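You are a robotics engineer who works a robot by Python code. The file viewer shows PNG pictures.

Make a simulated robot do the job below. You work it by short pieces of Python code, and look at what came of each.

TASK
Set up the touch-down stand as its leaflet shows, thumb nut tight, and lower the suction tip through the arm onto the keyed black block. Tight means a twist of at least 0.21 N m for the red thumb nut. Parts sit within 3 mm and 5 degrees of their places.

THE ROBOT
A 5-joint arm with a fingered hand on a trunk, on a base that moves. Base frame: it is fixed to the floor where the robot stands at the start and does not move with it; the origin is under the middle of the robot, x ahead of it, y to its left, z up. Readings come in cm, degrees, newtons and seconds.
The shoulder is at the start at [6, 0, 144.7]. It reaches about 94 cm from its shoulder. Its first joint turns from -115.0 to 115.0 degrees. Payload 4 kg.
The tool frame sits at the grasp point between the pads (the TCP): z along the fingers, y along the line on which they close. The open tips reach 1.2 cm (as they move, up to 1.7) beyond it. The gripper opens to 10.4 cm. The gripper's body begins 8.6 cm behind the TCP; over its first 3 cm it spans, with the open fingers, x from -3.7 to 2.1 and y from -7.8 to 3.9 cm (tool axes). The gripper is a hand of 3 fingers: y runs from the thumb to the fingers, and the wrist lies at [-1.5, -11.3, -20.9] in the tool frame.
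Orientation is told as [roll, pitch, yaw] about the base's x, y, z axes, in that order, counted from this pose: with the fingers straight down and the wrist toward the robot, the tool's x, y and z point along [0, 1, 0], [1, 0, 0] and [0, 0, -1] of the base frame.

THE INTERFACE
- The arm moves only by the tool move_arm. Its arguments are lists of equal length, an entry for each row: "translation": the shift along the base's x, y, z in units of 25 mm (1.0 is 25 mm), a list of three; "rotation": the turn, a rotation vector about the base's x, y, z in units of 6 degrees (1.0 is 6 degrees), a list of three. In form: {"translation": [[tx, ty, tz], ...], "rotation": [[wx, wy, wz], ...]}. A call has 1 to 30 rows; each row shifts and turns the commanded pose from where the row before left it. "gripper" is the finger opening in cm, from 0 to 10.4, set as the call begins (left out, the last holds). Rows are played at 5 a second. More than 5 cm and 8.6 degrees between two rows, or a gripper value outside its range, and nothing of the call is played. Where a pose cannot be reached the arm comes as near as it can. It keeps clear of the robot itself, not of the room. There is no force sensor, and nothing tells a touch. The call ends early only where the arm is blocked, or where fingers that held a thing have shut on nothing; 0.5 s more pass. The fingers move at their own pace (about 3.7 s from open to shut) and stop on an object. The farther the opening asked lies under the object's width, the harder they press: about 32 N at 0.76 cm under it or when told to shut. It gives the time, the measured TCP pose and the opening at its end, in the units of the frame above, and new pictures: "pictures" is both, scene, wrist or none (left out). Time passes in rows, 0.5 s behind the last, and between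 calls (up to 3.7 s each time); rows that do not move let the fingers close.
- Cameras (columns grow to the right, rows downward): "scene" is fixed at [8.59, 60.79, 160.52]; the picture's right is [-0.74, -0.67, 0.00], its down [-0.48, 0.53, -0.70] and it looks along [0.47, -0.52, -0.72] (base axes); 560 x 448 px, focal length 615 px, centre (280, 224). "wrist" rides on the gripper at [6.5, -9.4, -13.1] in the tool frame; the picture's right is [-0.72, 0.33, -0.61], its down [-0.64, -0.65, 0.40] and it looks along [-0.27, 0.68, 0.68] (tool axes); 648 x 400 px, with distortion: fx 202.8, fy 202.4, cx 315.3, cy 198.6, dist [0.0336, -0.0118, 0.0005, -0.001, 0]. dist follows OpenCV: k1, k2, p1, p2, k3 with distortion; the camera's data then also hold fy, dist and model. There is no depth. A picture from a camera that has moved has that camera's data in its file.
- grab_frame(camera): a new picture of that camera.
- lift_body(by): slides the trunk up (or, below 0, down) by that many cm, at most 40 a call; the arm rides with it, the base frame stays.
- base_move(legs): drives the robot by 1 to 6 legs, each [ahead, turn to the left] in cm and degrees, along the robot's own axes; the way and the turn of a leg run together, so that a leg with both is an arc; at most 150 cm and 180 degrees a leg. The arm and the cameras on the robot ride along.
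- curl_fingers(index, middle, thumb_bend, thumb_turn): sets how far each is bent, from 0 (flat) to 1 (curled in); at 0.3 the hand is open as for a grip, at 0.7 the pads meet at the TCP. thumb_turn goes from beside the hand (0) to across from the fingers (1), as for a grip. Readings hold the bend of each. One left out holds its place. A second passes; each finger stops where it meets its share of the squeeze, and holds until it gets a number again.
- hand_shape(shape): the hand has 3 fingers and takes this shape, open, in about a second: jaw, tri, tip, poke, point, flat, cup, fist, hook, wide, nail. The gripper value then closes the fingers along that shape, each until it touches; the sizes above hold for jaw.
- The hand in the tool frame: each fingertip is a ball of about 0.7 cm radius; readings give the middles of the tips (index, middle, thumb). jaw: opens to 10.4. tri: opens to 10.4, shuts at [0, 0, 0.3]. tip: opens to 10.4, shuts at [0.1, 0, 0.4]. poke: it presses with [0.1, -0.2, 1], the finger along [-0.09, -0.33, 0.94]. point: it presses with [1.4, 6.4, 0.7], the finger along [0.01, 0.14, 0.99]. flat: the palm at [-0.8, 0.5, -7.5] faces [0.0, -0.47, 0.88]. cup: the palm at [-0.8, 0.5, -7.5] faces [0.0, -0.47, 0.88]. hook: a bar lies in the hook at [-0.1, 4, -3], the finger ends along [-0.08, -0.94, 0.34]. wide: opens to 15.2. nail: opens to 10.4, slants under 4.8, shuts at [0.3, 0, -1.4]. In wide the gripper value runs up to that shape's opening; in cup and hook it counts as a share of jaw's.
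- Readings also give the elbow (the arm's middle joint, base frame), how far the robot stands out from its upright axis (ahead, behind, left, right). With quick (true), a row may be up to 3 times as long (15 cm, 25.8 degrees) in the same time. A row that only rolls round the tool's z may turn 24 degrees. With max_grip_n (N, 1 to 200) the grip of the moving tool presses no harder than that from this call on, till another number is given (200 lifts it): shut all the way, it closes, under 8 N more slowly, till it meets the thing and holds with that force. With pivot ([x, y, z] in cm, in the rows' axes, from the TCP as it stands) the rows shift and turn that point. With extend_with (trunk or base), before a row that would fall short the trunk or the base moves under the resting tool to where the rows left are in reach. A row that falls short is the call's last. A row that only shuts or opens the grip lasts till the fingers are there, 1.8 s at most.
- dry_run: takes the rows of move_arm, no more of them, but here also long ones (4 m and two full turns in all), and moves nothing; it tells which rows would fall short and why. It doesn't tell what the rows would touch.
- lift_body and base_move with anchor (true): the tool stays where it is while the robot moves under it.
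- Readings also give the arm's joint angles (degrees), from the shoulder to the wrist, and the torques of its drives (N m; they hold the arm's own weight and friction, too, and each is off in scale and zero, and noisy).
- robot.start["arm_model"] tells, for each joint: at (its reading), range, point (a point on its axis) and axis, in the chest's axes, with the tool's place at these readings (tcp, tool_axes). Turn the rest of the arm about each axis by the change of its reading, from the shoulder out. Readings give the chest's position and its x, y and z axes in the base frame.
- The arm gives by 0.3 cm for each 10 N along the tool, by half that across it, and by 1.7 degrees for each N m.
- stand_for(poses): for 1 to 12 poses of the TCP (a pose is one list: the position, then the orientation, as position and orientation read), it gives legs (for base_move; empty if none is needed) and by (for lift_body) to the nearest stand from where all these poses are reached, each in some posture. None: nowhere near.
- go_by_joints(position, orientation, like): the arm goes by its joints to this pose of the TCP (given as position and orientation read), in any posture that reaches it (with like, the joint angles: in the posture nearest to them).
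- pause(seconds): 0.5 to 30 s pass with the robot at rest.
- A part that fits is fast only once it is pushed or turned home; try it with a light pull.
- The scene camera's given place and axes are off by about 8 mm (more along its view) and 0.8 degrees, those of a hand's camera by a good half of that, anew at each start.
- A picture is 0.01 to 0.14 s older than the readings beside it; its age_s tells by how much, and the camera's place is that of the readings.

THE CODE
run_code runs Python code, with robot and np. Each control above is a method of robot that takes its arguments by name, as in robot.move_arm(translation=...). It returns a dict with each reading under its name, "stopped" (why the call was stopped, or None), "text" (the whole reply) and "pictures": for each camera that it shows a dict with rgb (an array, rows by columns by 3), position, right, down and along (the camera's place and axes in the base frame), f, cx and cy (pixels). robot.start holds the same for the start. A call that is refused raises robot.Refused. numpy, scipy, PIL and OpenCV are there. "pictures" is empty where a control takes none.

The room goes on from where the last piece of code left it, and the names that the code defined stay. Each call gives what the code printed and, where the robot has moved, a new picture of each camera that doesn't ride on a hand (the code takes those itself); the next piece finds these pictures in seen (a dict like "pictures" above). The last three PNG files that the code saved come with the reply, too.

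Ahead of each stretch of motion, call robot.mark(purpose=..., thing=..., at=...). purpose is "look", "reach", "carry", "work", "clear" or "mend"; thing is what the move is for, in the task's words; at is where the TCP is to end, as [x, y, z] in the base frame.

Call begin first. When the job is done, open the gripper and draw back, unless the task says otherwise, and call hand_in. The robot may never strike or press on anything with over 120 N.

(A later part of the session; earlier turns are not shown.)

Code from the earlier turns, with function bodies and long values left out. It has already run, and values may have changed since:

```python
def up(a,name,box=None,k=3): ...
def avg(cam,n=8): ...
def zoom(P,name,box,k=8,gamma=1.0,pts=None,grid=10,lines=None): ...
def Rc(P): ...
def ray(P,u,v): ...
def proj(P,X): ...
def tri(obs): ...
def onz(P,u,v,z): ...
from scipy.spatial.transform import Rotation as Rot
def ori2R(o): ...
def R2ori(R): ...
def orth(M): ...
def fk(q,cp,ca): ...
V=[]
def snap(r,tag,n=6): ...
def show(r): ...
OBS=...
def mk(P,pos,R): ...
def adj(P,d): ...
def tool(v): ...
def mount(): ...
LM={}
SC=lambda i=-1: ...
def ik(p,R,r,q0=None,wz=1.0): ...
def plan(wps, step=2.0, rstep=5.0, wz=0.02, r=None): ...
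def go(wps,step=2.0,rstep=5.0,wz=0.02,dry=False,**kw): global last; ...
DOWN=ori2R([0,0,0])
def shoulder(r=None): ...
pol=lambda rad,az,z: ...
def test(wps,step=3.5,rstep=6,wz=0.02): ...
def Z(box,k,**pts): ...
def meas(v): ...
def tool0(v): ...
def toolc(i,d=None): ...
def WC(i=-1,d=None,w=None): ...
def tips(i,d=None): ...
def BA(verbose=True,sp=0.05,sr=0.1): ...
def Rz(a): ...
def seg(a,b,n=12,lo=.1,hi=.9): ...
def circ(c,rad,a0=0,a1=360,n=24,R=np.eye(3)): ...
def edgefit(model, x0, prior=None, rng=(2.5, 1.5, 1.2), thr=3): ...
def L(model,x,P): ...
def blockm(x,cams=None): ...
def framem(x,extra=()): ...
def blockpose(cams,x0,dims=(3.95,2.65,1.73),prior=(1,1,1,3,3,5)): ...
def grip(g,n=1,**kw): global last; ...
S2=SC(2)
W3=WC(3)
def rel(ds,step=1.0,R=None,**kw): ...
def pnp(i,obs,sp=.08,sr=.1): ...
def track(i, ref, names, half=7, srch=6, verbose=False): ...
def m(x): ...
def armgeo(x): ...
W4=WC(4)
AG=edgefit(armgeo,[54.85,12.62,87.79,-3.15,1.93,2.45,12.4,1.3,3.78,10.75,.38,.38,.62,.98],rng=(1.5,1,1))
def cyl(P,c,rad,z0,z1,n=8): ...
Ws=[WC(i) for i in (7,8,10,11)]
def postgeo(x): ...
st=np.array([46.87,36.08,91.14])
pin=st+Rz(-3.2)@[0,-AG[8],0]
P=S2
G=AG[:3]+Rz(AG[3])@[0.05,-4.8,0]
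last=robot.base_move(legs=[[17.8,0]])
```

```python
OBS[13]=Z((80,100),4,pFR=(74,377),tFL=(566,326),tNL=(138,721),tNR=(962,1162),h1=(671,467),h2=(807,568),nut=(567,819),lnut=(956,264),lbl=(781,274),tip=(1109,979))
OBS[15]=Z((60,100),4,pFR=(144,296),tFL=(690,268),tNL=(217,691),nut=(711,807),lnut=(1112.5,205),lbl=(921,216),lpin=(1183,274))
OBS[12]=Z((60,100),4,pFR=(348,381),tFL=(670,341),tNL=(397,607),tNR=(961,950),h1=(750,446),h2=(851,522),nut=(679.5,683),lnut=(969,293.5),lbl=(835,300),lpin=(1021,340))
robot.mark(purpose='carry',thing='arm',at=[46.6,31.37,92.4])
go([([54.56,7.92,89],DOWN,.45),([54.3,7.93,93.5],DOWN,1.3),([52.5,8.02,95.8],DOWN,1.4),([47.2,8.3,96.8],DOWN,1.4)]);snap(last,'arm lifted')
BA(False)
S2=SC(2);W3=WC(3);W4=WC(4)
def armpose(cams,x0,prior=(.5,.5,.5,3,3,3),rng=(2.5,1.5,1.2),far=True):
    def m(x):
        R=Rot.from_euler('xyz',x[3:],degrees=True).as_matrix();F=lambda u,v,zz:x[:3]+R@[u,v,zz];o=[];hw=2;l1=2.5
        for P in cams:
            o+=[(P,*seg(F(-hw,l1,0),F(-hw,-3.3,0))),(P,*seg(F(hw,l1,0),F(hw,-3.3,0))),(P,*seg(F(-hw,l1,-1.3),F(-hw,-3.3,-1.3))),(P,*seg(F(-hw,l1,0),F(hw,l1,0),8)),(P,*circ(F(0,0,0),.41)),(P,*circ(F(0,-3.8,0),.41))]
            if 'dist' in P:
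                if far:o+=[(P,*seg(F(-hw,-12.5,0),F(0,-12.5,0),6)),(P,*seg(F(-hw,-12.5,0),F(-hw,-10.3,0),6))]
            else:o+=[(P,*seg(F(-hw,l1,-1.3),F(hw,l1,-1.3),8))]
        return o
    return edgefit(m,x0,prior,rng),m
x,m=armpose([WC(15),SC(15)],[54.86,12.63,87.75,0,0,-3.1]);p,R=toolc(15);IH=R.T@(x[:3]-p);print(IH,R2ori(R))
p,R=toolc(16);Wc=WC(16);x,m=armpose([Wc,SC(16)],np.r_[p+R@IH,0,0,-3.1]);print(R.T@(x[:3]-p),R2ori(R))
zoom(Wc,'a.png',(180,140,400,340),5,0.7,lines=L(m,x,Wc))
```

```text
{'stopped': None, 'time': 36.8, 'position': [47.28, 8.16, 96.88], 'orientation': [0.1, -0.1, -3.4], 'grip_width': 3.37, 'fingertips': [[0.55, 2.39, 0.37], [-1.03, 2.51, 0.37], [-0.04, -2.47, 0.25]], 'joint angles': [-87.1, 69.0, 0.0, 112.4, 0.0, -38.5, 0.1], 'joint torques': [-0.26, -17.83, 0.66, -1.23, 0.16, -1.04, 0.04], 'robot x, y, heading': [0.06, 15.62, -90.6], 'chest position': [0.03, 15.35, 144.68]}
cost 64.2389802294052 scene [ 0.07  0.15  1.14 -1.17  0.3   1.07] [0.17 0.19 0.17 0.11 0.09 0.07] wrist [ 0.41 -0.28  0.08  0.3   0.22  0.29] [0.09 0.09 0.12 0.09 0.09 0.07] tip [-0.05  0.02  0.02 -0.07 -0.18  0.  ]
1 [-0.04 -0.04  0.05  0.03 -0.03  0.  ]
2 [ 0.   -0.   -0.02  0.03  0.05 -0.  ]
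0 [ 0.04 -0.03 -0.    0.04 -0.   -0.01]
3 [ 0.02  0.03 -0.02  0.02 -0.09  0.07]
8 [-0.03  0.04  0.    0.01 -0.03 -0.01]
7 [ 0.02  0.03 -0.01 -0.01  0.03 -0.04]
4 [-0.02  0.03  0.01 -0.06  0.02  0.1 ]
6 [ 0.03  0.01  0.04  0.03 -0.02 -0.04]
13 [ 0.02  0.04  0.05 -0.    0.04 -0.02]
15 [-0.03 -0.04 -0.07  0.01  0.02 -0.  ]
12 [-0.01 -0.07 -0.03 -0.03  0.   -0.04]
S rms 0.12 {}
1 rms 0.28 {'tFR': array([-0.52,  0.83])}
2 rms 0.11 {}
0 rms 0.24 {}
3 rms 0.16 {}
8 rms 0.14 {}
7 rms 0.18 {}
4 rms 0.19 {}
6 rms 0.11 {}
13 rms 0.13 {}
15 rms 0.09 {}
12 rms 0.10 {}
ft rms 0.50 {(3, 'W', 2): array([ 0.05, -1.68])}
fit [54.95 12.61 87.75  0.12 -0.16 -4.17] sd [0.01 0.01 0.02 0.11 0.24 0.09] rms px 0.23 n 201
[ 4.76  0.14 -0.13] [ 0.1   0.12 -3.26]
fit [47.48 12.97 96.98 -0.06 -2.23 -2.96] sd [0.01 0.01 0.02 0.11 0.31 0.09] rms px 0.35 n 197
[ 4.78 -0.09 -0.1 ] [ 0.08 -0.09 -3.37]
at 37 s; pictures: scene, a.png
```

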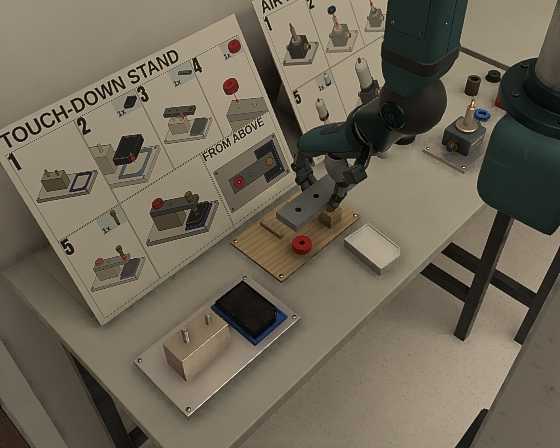

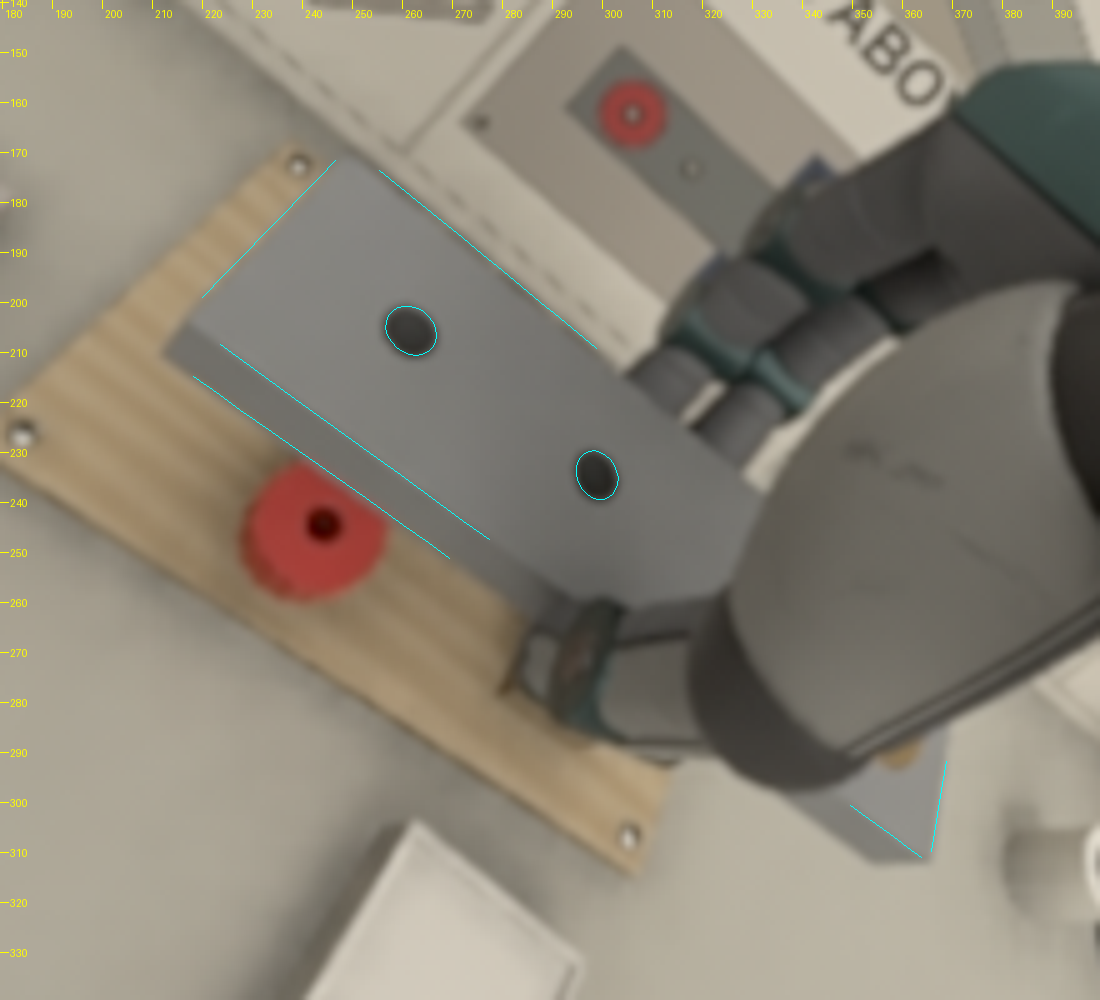

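```python
o=track(16,12,['pFR','tFL','tNL','tNR','nut','lnut','lbl','lpin','lfn','l4n']);o.update(track(16,3,['tNR']));pnp(16,o)
p,R=toolc(16);x,m=armpose([WC(16),SC(16)],x);IH=R.T@(x[:3]-p);IR=R.T@Rot.from_euler('xyz',x[3:],degrees=True).as_matrix();print(IH,R2ori(R))
last=robot.base_move(legs=[[-23.0,0]]);show(last);snap(last,'arm near post')
STN=['pNL','pNR','cNR','cNL','pFL','lfn','l4n','nut','tNR','tNL']
o=track(-1,7,['pFL','lfn'],verbose=True);o.update(track(-1,8,['pNL','pNR','cNR','l4n','tNR'],verbose=True));pnp(-1,o)
p,R=toolc(-1);Wc,Sc=WC(),SC();x,m=armpose([Wc,Sc],np.r_[p+R@IH,Rot.from_matrix(R@IR).as_euler('xyz',degrees=True)])
zoom(Wc,'a.png',(100,120,400,370),4,0.7,lines=L(m,x,Wc),pts=proj(Wc,[LM[n] for n in STN]))
zoom(Sc,'b.png',(130,260,305,420),6,0.7,lines=L(m,x,Sc))
```

```text
pnp [ 0.1  -0.05  0.02 -0.09 -0.01  0.06] tool [47.39  8.15 96.89] [-0.01 -0.11 -3.31] rms 2.11
fit [47.58 12.92 96.92 -0.35 -0.5  -2.98] sd [0.01 0.01 0.01 0.1  0.3  0.08] rms px 0.25 n 192
[ 4.78 -0.09 -0.04] [-0.01 -0.11 -3.31]
{'stopped': None, 'time': 38.6, 'position': [47.42, 31.0, 96.83], 'orientation': [0.1, 0.0, -3.6], 'grip_width': 3.4, 'fingertips': [[0.55, 2.39, 0.37], [-1.03, 2.51, 0.37], [-0.04, -2.47, 0.25]], 'joint angles': [-87.1, 69.0, 0.0, 112.4, 0.0, -38.4, 0.1], 'joint torques': [-0.88, -18.37, 0.46, -1.38, 0.16, -0.99, 0.05], 'robot x, y, heading': [0.05, 38.47, -90.5], 'chest position': [0.35, 38.37, 144.66]}
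pFL 0.31 [ 0.33 -6.58]
lfn 0.55 [-3.06  2.94]
pNL 0.63 [0.46 0.64]
pNR 0.93 [0.44 0.33]
cNR 0.93 [0.42 0.35]
l4n 0.49 [ 6.89 -3.83]
tNR 0.95 [0.1  0.15]
pnp [ 0.01  0.05 -0.01 -0.01 -0.01 -0.01] tool [47.5  31.09 96.83] [ 0.1  -0.02 -3.59] rms 0.06
fit [47.75 35.87 96.89 -0.2   0.02 -3.53] sd [0.01 0.01 0.02 0.13 0.26 0.09] rms px 0.31 n 192
at 39 s; pictures: scene, a.png, b.png
```

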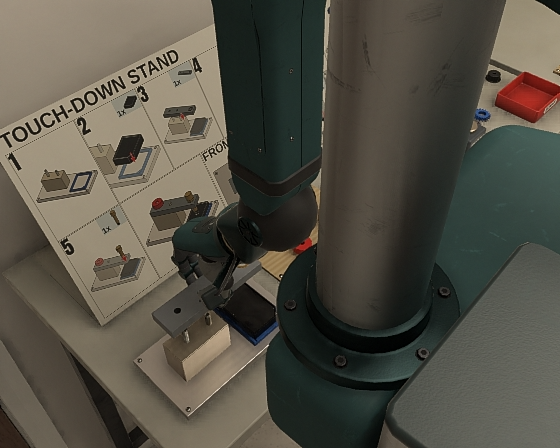

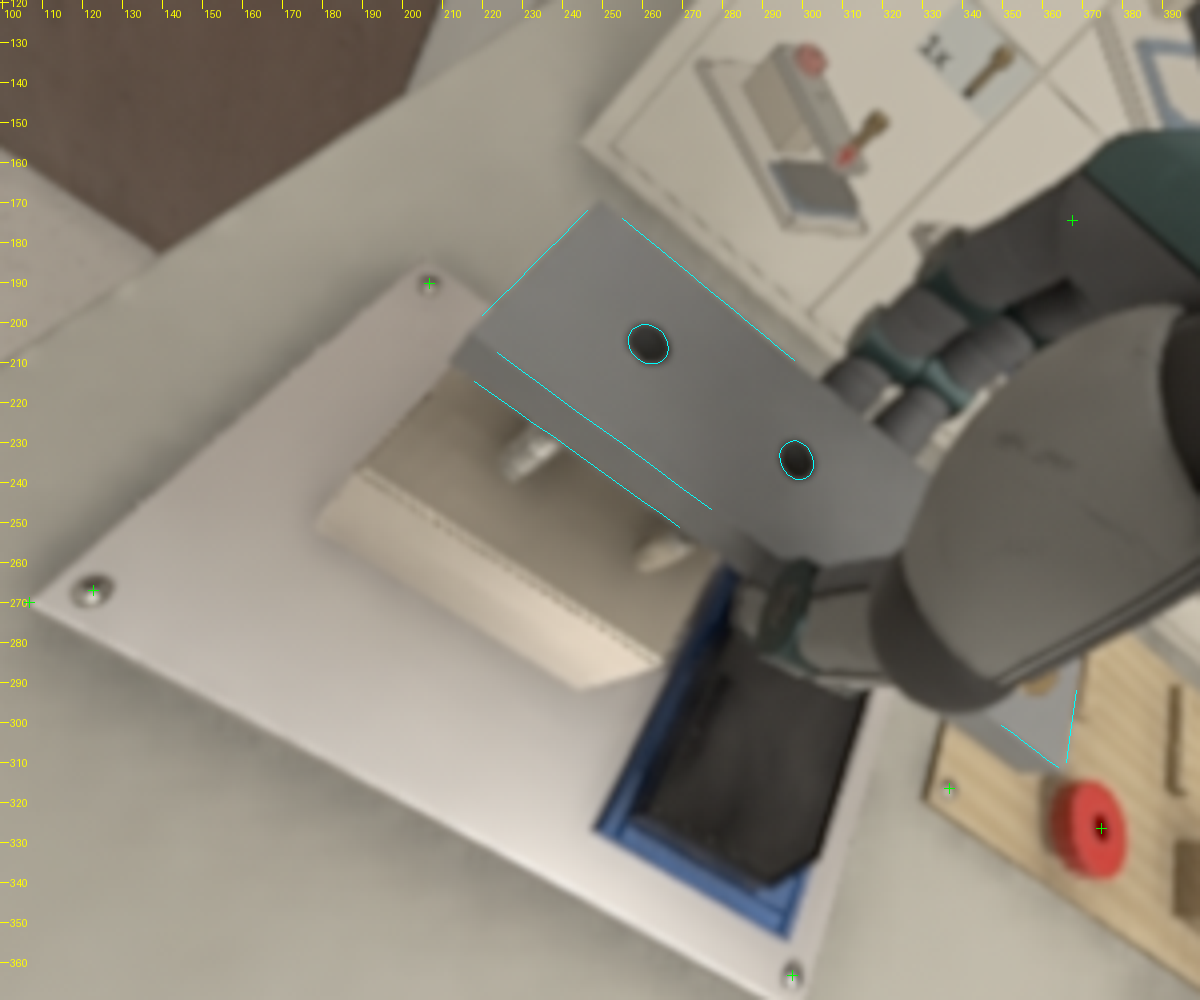

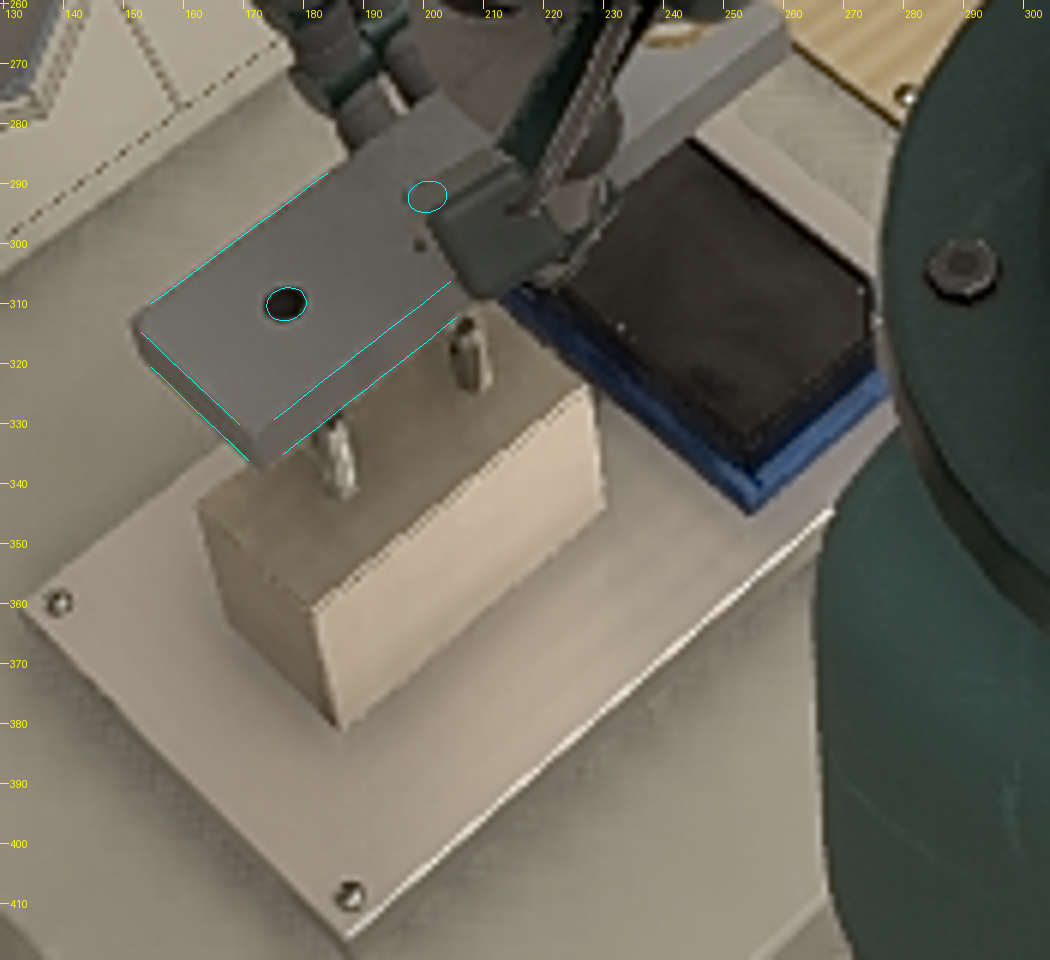

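```python
OBS[17]=Z((100,120),4,pNL=(92.5,591),pFL=(430,284),pNR=(793,975),tNL=(949,788),nut=(1101,828),postNL=(359,468),postNR=(662,665))
OBS[17].update({k:o[k] for k in ('cNR','tNR')})
for i in (10,11): OBS[i]=track(i,8,[n for n in OBS[8] if n!='postNL'])
BA(False)
S2=SC(2);Ws=[WC(i) for i in (7,8,10,11)]
print({n:LM[n] for n in ['stud','postNL','postNR','postFL','pNL','pNR','pFL','pFR']})
PC=np.mean([LM[n] for n in ['pNL','pNR','pFL','pFR']],0);d=LM['pNL']-LM['pNR']+LM['pFL']-LM['pFR'];PY=-np.degrees(np.arctan2(d[0],d[1]));print(PC,PY,PC+Rz(PY)@[0,5,0],PC+Rz(PY)@[0,1.2,0],PC+Rz(PY)@[0,-5.8,0])
PG=edgefit(postgeo,[46.87,36.08,91.14,-3.2,1.95,2.4,5.45],prior=[1,.001,1,1,1,1,1],thr=1.5)
def studm(x):
    o=[]
    for P in [S2,SC(17)]+Ws: o+=cyl(P,x[:2],x[2],92.3,93.6)+cyl(P,x[3:5],x[5],91.6,92.7)
    return o
SG=edgefit(studm,[46.88,36.08,.38,46.68,32.29,.38],rng=(1.5,1.2,1),thr=1.5)
P=Ws[-1];zoom(P,'b.png',(190,65,300,190),9,0.8,lines=L(studm,SG,P))
Wc,Sc=WC(),SC();x,m=armpose([Wc,Sc],x)
```

```text
cost 70.31612731534648 scene [ 0.07  0.13  1.15 -1.17  0.31  1.1 ] [0.16 0.18 0.16 0.1  0.09 0.07] wrist [ 0.41 -0.27  0.08  0.3   0.23  0.31] [0.09 0.09 0.12 0.08 0.08 0.06] tip [-0.07  0.02  0.02 -0.08 -0.19  0.  ]
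1 [-0.04 -0.04  0.04  0.04 -0.02 -0.  ]
2 [-0.    0.   -0.02  0.03  0.06  0.  ]
0 [ 0.04 -0.02 -0.    0.04 -0.   -0.01]
3 [ 0.02  0.03 -0.03  0.02 -0.09  0.07]
8 [-0.02  0.04  0.02  0.03 -0.03 -0.01]
7 [ 0.03  0.03  0.   -0.01  0.03 -0.05]
4 [-0.02  0.03  0.01 -0.06  0.02  0.11]
6 [ 0.03  0.01  0.04  0.03 -0.02 -0.04]
13 [ 0.03  0.04  0.05 -0.    0.04 -0.03]
15 [-0.02 -0.04 -0.07  0.01  0.02 -0.01]
12 [-0.01 -0.07 -0.03 -0.03  0.   -0.05]
17 [ 0.01  0.06 -0.02 -0.05 -0.06 -0.01]
10 [-0.02 -0.04 -0.02  0.01  0.04  0.02]
11 [-0.02 -0.03  0.01  0.02 -0.    0.02]
S rms 0.12 {}
1 rms 0.28 {'tFR': array([-0.53,  0.83])}
2 rms 0.11 {}
0 rms 0.24 {}
3 rms 0.16 {}
8 rms 0.15 {}
7 rms 0.20 {}
4 rms 0.19 {}
6 rms 0.10 {}
13 rms 0.13 {}
15 rms 0.09 {}
12 rms 0.10 {}
17 rms 0.15 {}
10 rms 0.04 {}
11 rms 0.05 {}
ft rms 0.51 {(3, 'W', 2): array([ 0.03, -1.74])}
{'stud': array([46.88, 36.1 , 93.82]), 'postNL': array([45.08, 38.55, 91.14]), 'postNR': array([44.64, 30.76, 91.14]), 'postFL': array([48.96, 38.4 , 91.07]), 'pNL': array([42.06, 41.12, 86.22]), 'pNR': array([40.96, 21.62, 86.22]), 'pFL': array([52.27, 40.58, 86.22]), 'pFR': array([51.13, 21.05, 86.22])}
[46.61 31.09 86.22] -3.282657131620771 [46.89 36.08 86.22] [46.67 32.29 86.22] [46.27 25.3  86.22]
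fit [46.91 36.08 91.08 -2.89  1.95  2.44  5.54] sd [0.01 0.   0.01 0.07 0.01 0.   0.01] rms px 0.33 n 270
fit [46.94 36.07  0.39 46.72 32.27  0.41] sd [0.01 0.   0.   0.02 0.   0.  ] rms px 0.27 n 165
fit [47.73 35.87 96.89 -0.1   0.11 -3.5 ] sd [0.01 0.01 0.02 0.13 0.29 0.1 ] rms px 0.32 n 191
at 39 s; pictures: b.png
```

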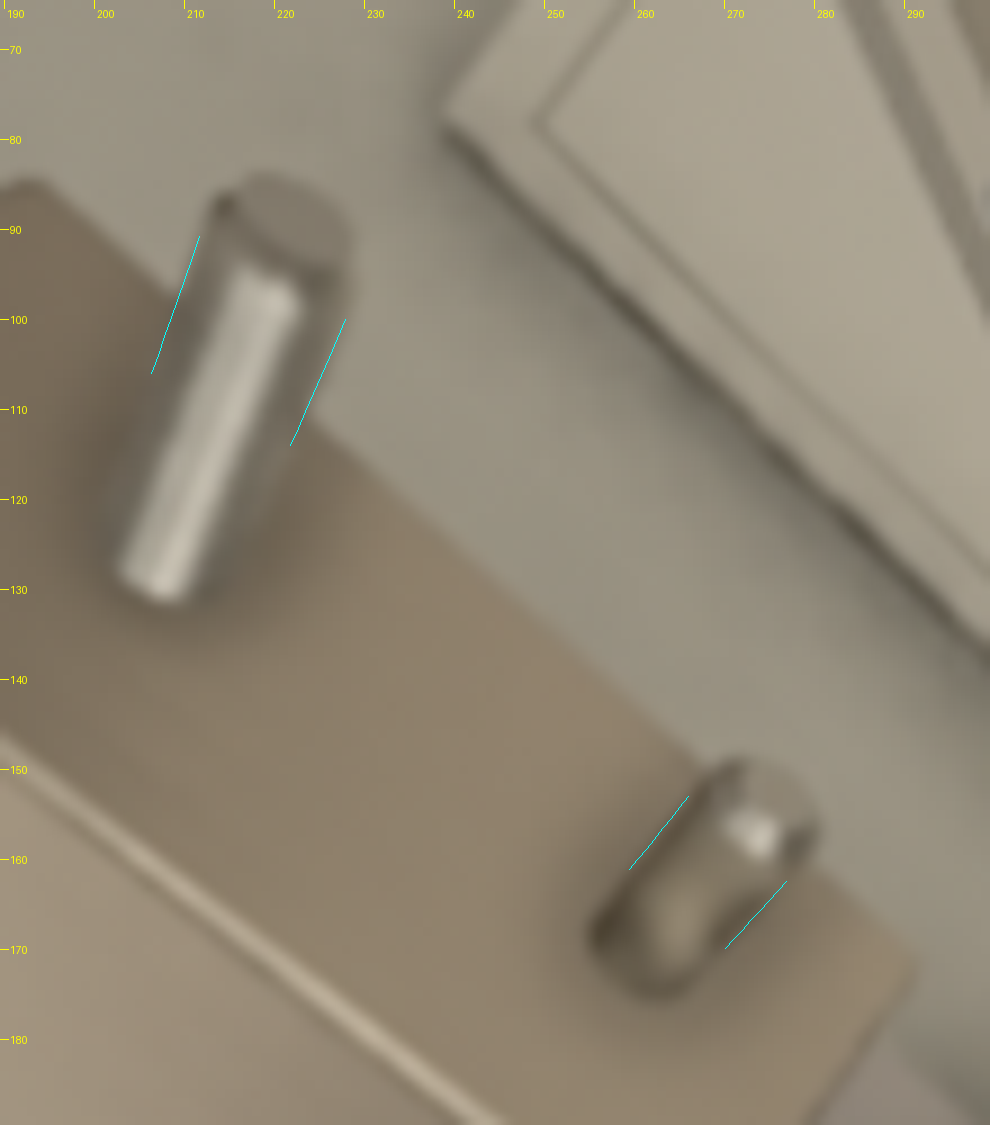

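```python
STUD=np.array([46.91,36.08,93.85])
p,R=toolc(17);IH=R.T@(x[:3]-p);IR=R.T@Rot.from_euler('xyz',x[3:],degrees=True).as_matrix()
def armcheck(tag):
    global x,m
    snap(last,tag);pnp(-1,track(-1,17,['pNL','pFL','pNR','tNL','nut','cNR','tNR']))
    p,R=toolc(-1);Wc,Sc=WC(),SC();x0=np.r_[p+R@IH,Rot.from_matrix(R@IR).as_euler('xyz',degrees=True)];print('rigid',x0)
    x,m=armpose([Wc,Sc],x0)
    zoom(Wc,'a.png',(150,130,400,350),4.5,0.7,lines=L(m,x,Wc))
    zoom(Sc,'b.png',(140,270,270,390),8,0.7,lines=L(m,x,Sc))
rel([(-0.8,0.21,-1.1),(-0.8,0.21,-1.45)],0.3,R=DOWN);armcheck('arm over stud')
```

```text
{'stopped': None, 'time': 40.3, 'position': [46.65, 31.47, 95.42], 'orientation': [0.2, 0.0, -3.5], 'grip_width': 3.4, 'fingertips': [[0.55, 2.39, 0.37], [-1.03, 2.51, 0.37], [-0.04, -2.47, 0.25]], 'joint angles': [-87.3, 71.5, 0.0, 111.7, 0.0, -40.2, 0.2], 'joint torques': [-0.2, -18.24, 0.88, -1.78, 0.11, -1.15, 0.08], 'robot x, y, heading': [0.05, 38.45, -90.5], 'chest position': [0.34, 38.57, 144.69]}
pnp [ 0.06 -0.11 -0.02  0.   -0.01 -0.01] tool [46.78 31.36 95.39] [ 0.15 -0.01 -3.48] rms 0.07
rigid [47.01 36.12 95.47 -0.01  0.18 -3.39]
fit [47.04 36.12 95.44 -0.21 -0.01 -3.53] sd [0.01 0.01 0.02 0.14 0.31 0.11] rms px 0.28 n 192
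at 40 s; pictures: scene, a.png, b.png
```

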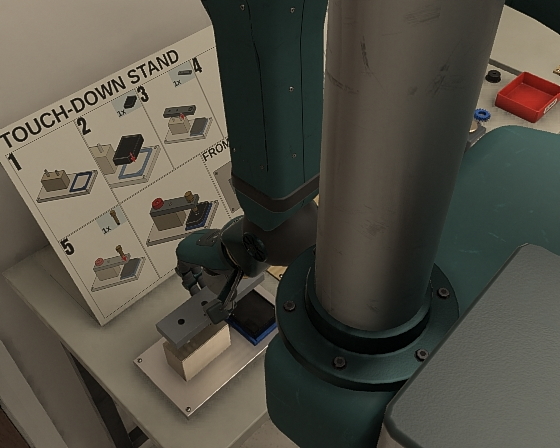

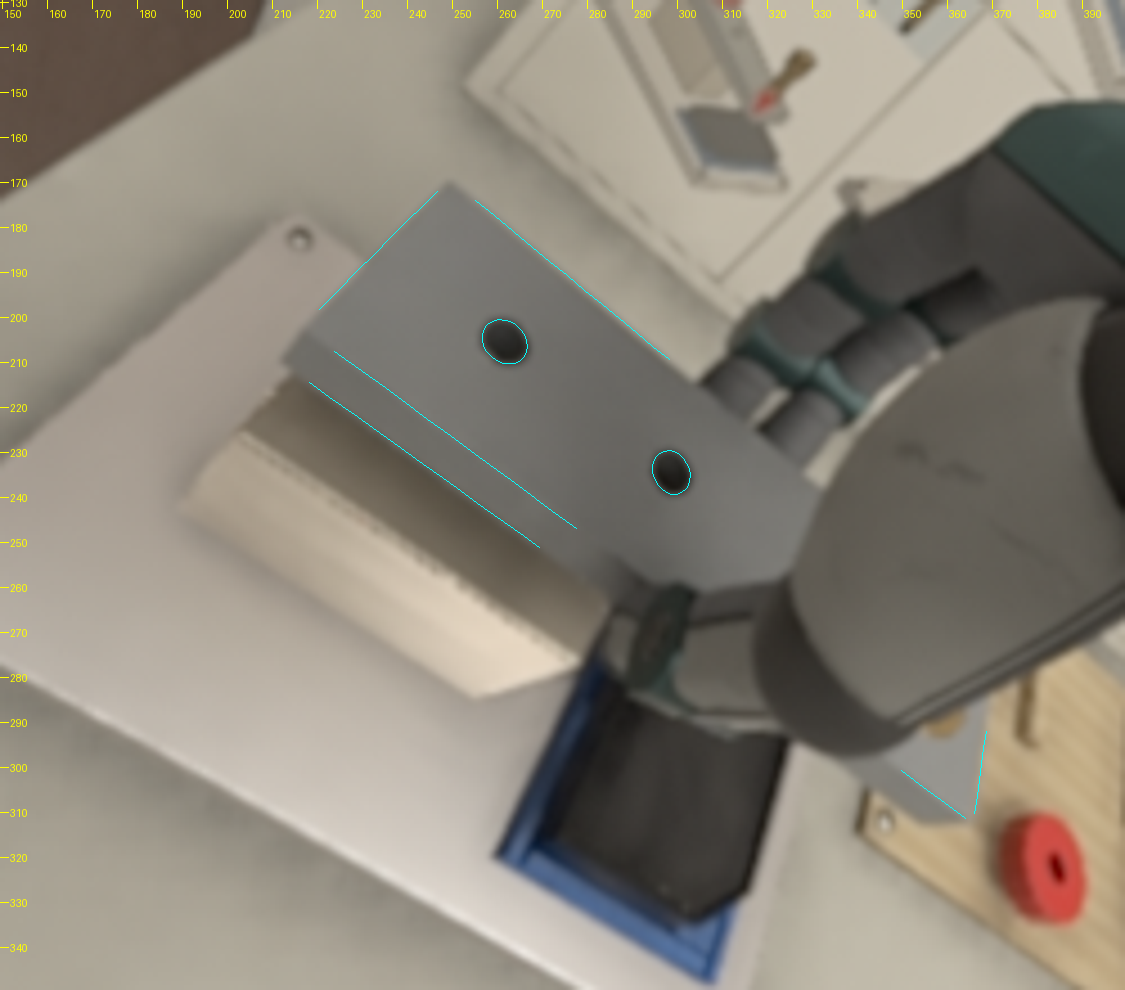

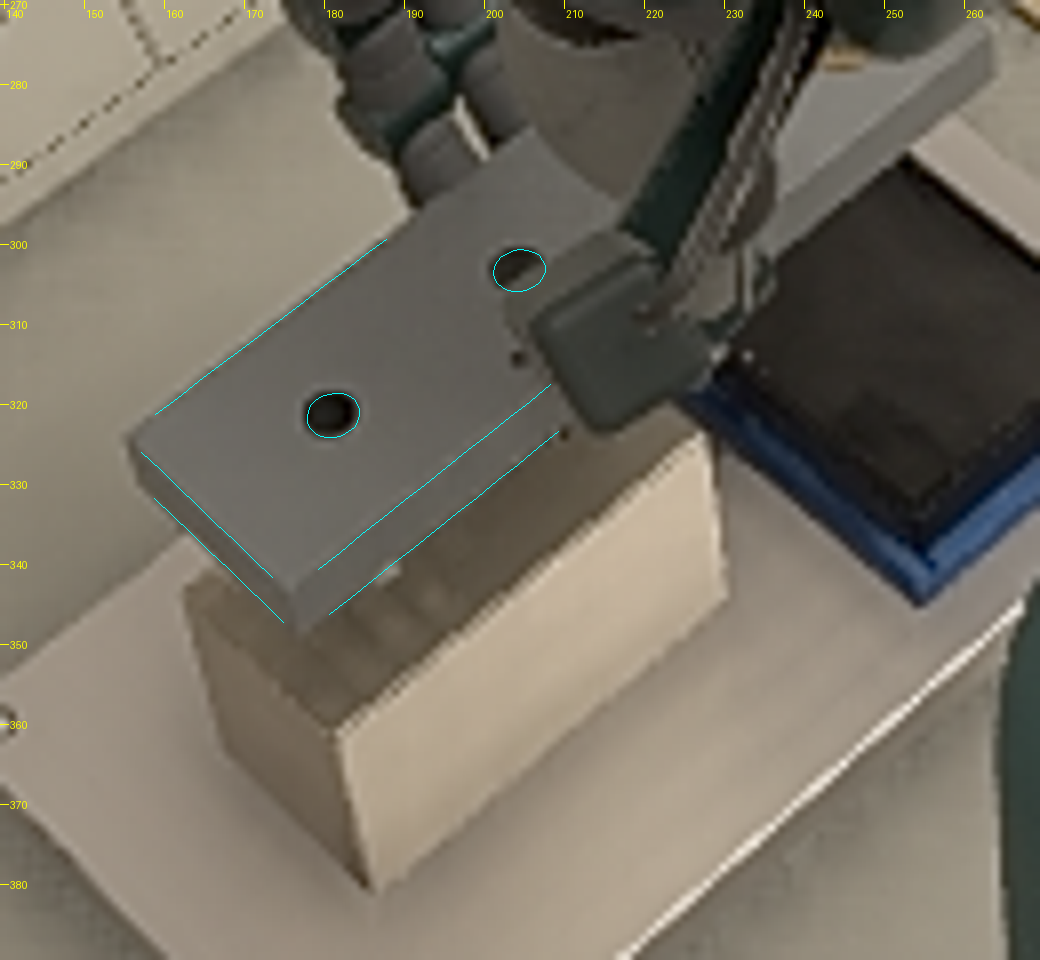

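```python
rel([(-0.11,-0.04,-0.1),(-0.11,-0.04,-0.8)],0.14);armcheck('arm on stud')
```

```text
{'stopped': None, 'time': 42.2, 'position': [46.62, 31.24, 94.75], 'orientation': [0.2, 0.0, -3.5], 'grip_width': 3.4, 'fingertips': [[0.55, 2.39, 0.37], [-1.03, 2.51, 0.37], [-0.04, -2.47, 0.25]], 'joint angles': [-87.2, 72.8, 0.0, 110.8, 0.0, -40.6, 0.1], 'joint torques': [-0.33, -17.86, 0.7, -1.61, 0.13, -0.99, 0.02], 'robot x, y, heading': [0.05, 38.45, -90.5], 'chest position': [0.34, 38.56, 144.69]}
pnp [-0.03 -0.02 -0.1   0.03  0.    0.02] tool [46.64 31.28 94.6 ] [ 0.16 -0.01 -3.47] rms 0.10
rigid [46.87 36.05 94.68 -0.    0.18 -3.39]
fit [46.83 36.05 94.64 -0.21 -0.14 -2.72] sd [0.01 0.01 0.02 0.13 0.27 0.1 ] rms px 0.26 n 199
at 42 s; pictures: scene, a.png, b.png
```

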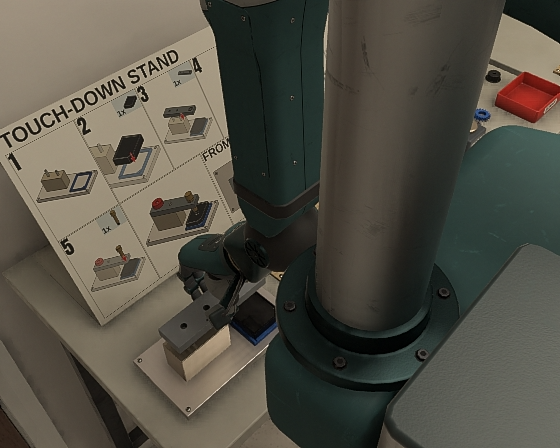

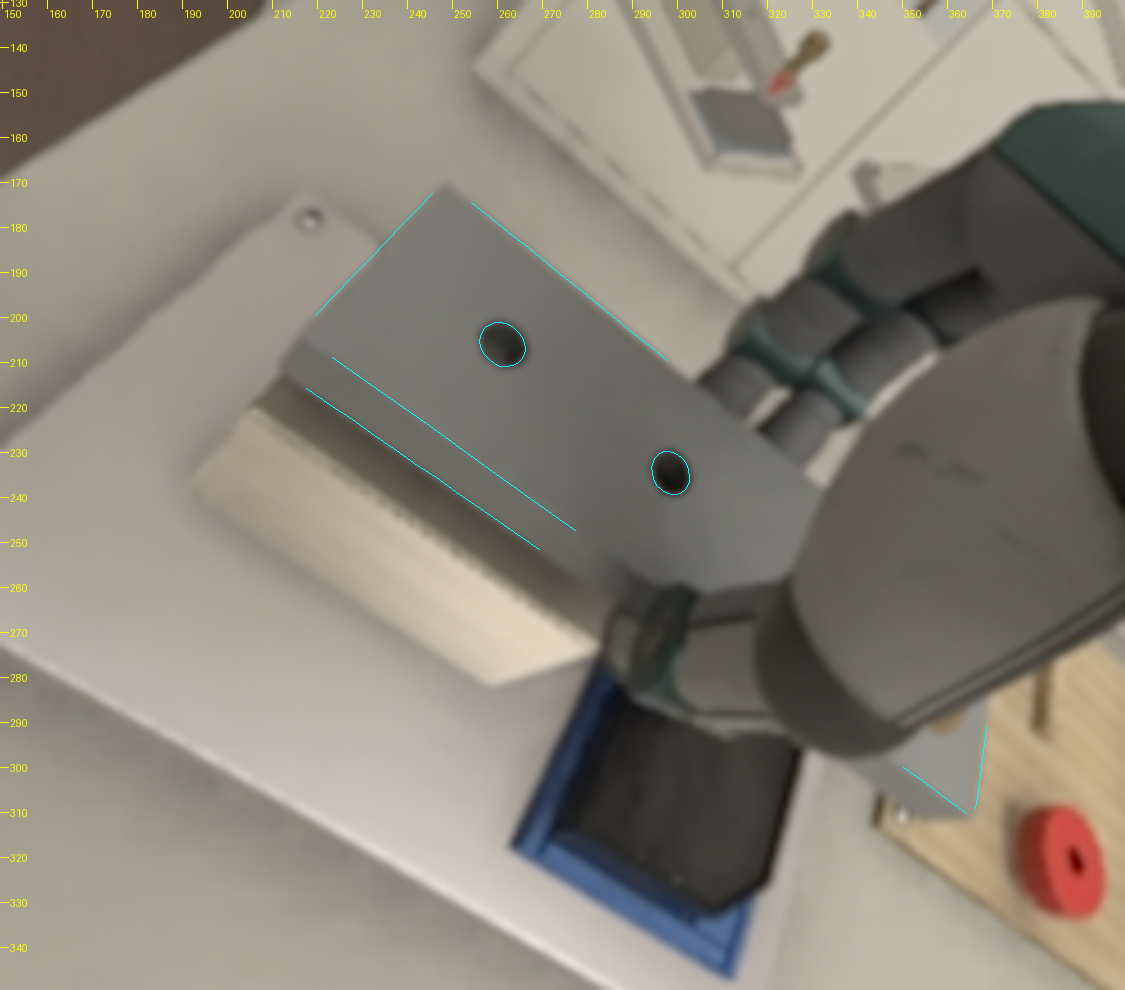

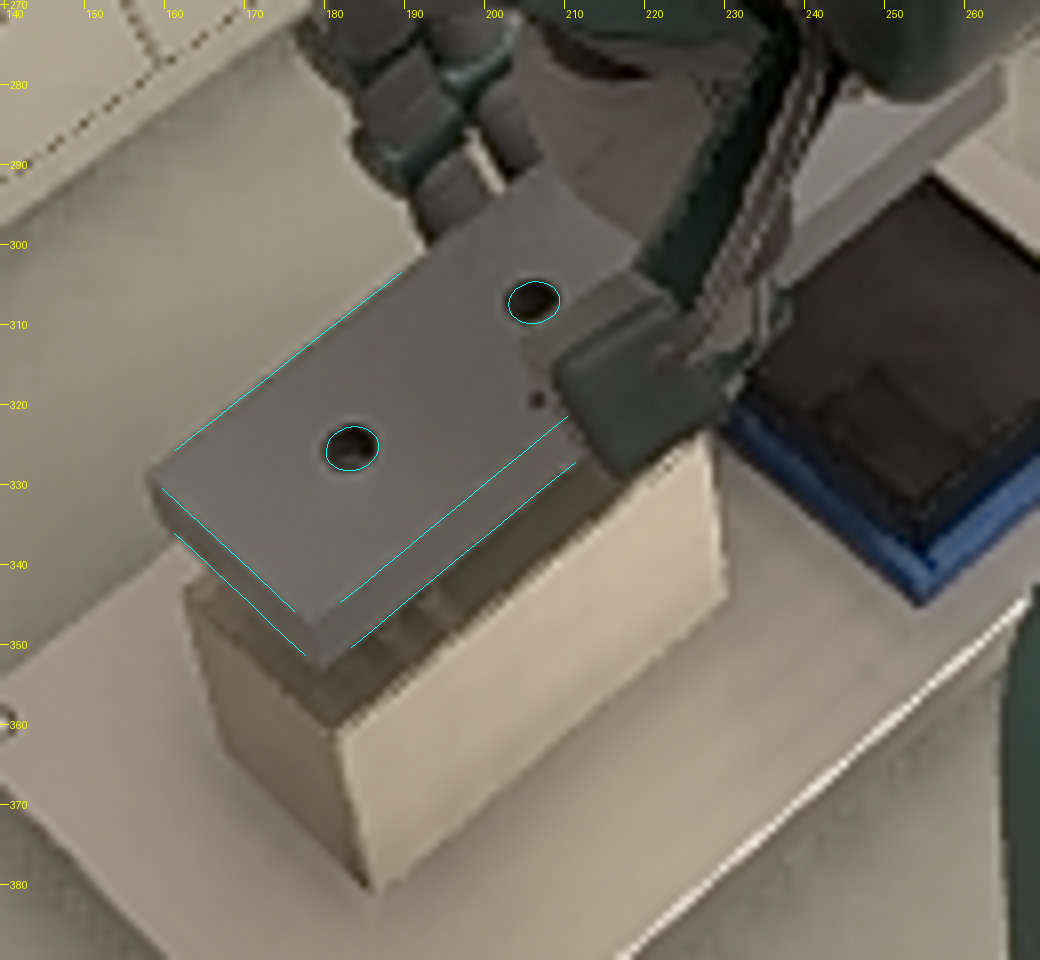

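```python
rel([(0.01,0.02,-0.95)],0.16);armcheck('arm on pin')
```

```text
{'stopped': None, 'time': 43.6, 'position': [46.63, 31.4, 93.86], 'orientation': [0.2, 0.0, -3.5], 'grip_width': 3.4, 'fingertips': [[0.55, 2.39, 0.37], [-1.03, 2.51, 0.37], [-0.04, -2.47, 0.25]], 'joint angles': [-87.2, 74.2, 0.0, 109.6, 0.0, -40.9, 0.2], 'joint torques': [-0.07, -17.84, 1.13, -1.37, 0.18, -0.97, 0.02], 'robot x, y, heading': [0.05, 38.45, -90.5], 'chest position': [0.35, 38.56, 144.7]}
pnp [-0.06 -0.08 -0.1   0.03  0.01  0.03] tool [46.63 31.31 93.71] [ 0.16 -0.05 -3.47] rms 0.16
rigid [46.86 36.08 93.79 -0.    0.14 -3.39]
fit [46.82 36.09 93.73 -0.38 -0.05 -2.76] sd [0.02 0.01 0.03 0.14 0.29 0.1 ] rms px 0.37 n 188
at 44 s; pictures: scene, a.png, b.png
```

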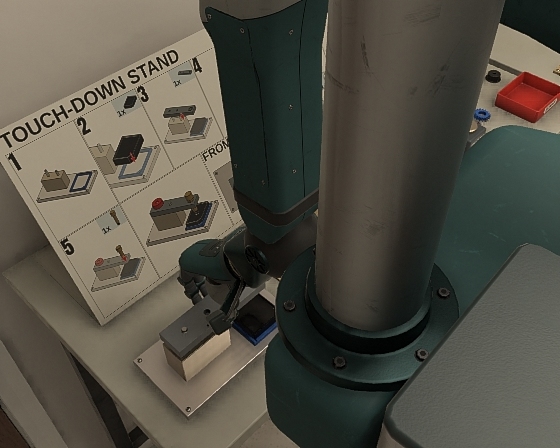

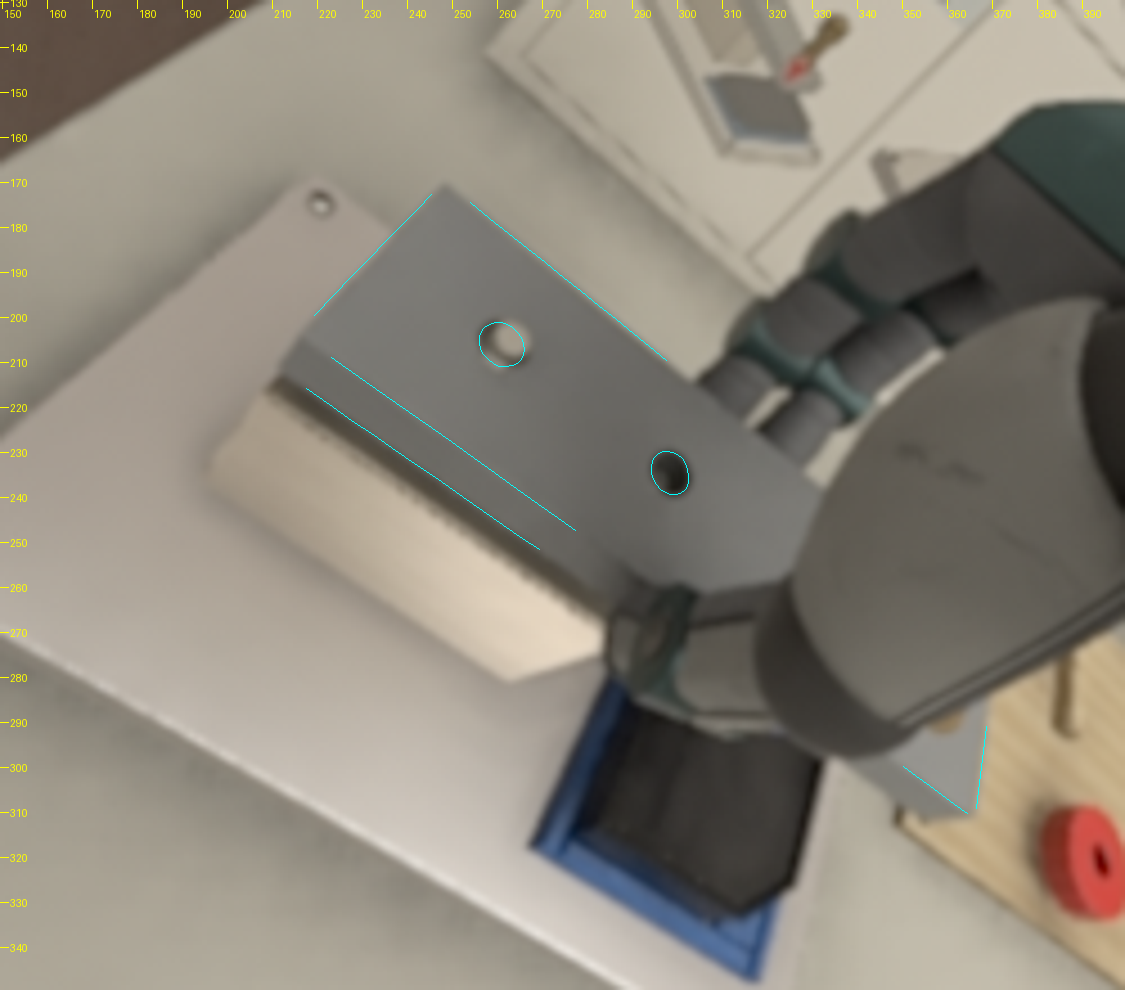

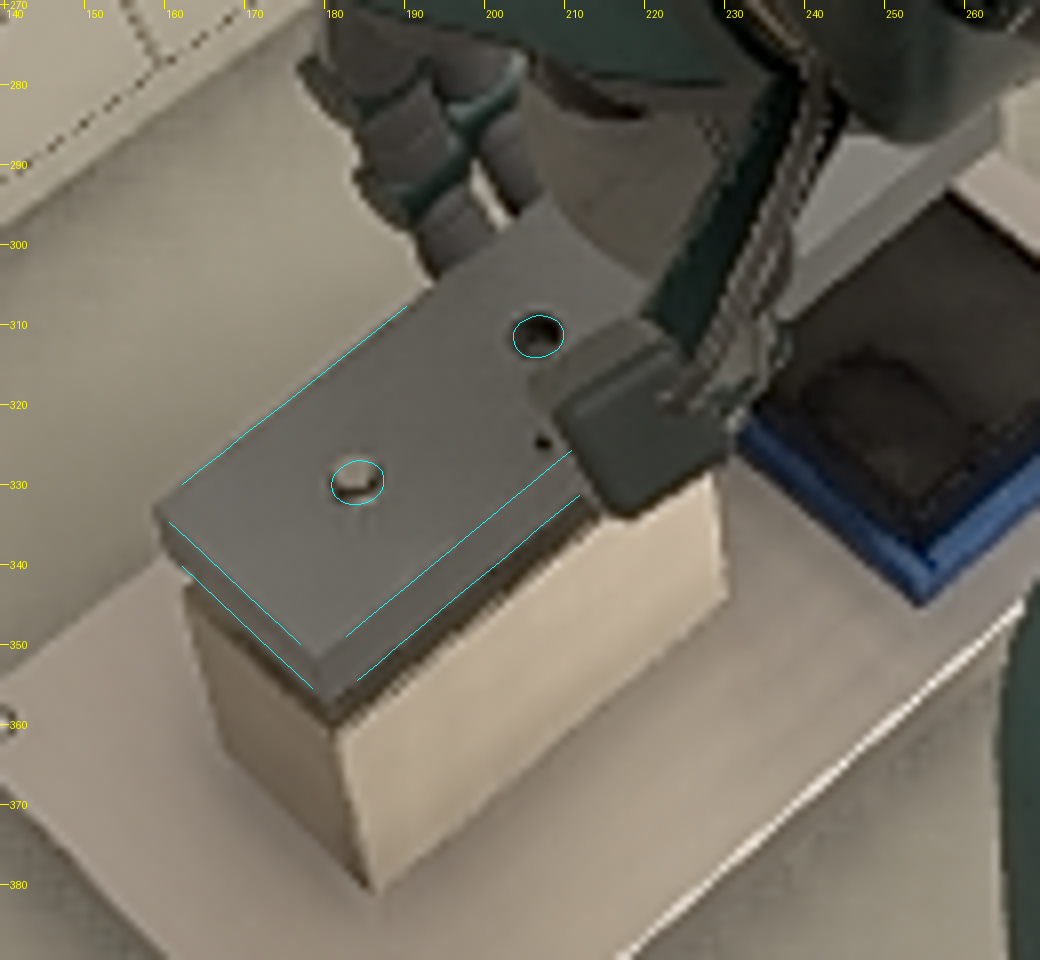

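```python
rel([(0.02,0.0,-1.5)],0.25);armcheck('arm seated')
```

```text
{'stopped': None, 'time': 45.2, 'position': [46.6, 31.2, 92.48], 'orientation': [0.2, -0.1, -3.5], 'grip_width': 3.39, 'fingertips': [[0.55, 2.39, 0.37], [-1.03, 2.51, 0.37], [-0.04, -2.47, 0.25]], 'joint angles': [-87.2, 76.5, 0.0, 107.7, 0.0, -41.3, 0.2], 'joint torques': [-0.22, -14.46, 0.92, -0.53, 0.11, -0.07, 0.0], 'robot x, y, heading': [0.05, 38.45, -90.5], 'chest position': [0.31, 38.56, 144.71]}
pnp [ 0.01  0.01 -0.06  0.02  0.01  0.03] tool [46.64 31.29 92.43] [ 0.15 -0.11 -3.48] rms 0.14
rigid [46.87 36.06 92.5  -0.01  0.08 -3.39]
fit [46.98 36.09 92.44 -0.41 -0.69 -4.07] sd [0.02 0.01 0.03 0.15 0.28 0.1 ] rms px 0.40 n 182
at 45 s; pictures: scene, a.png, b.png
```

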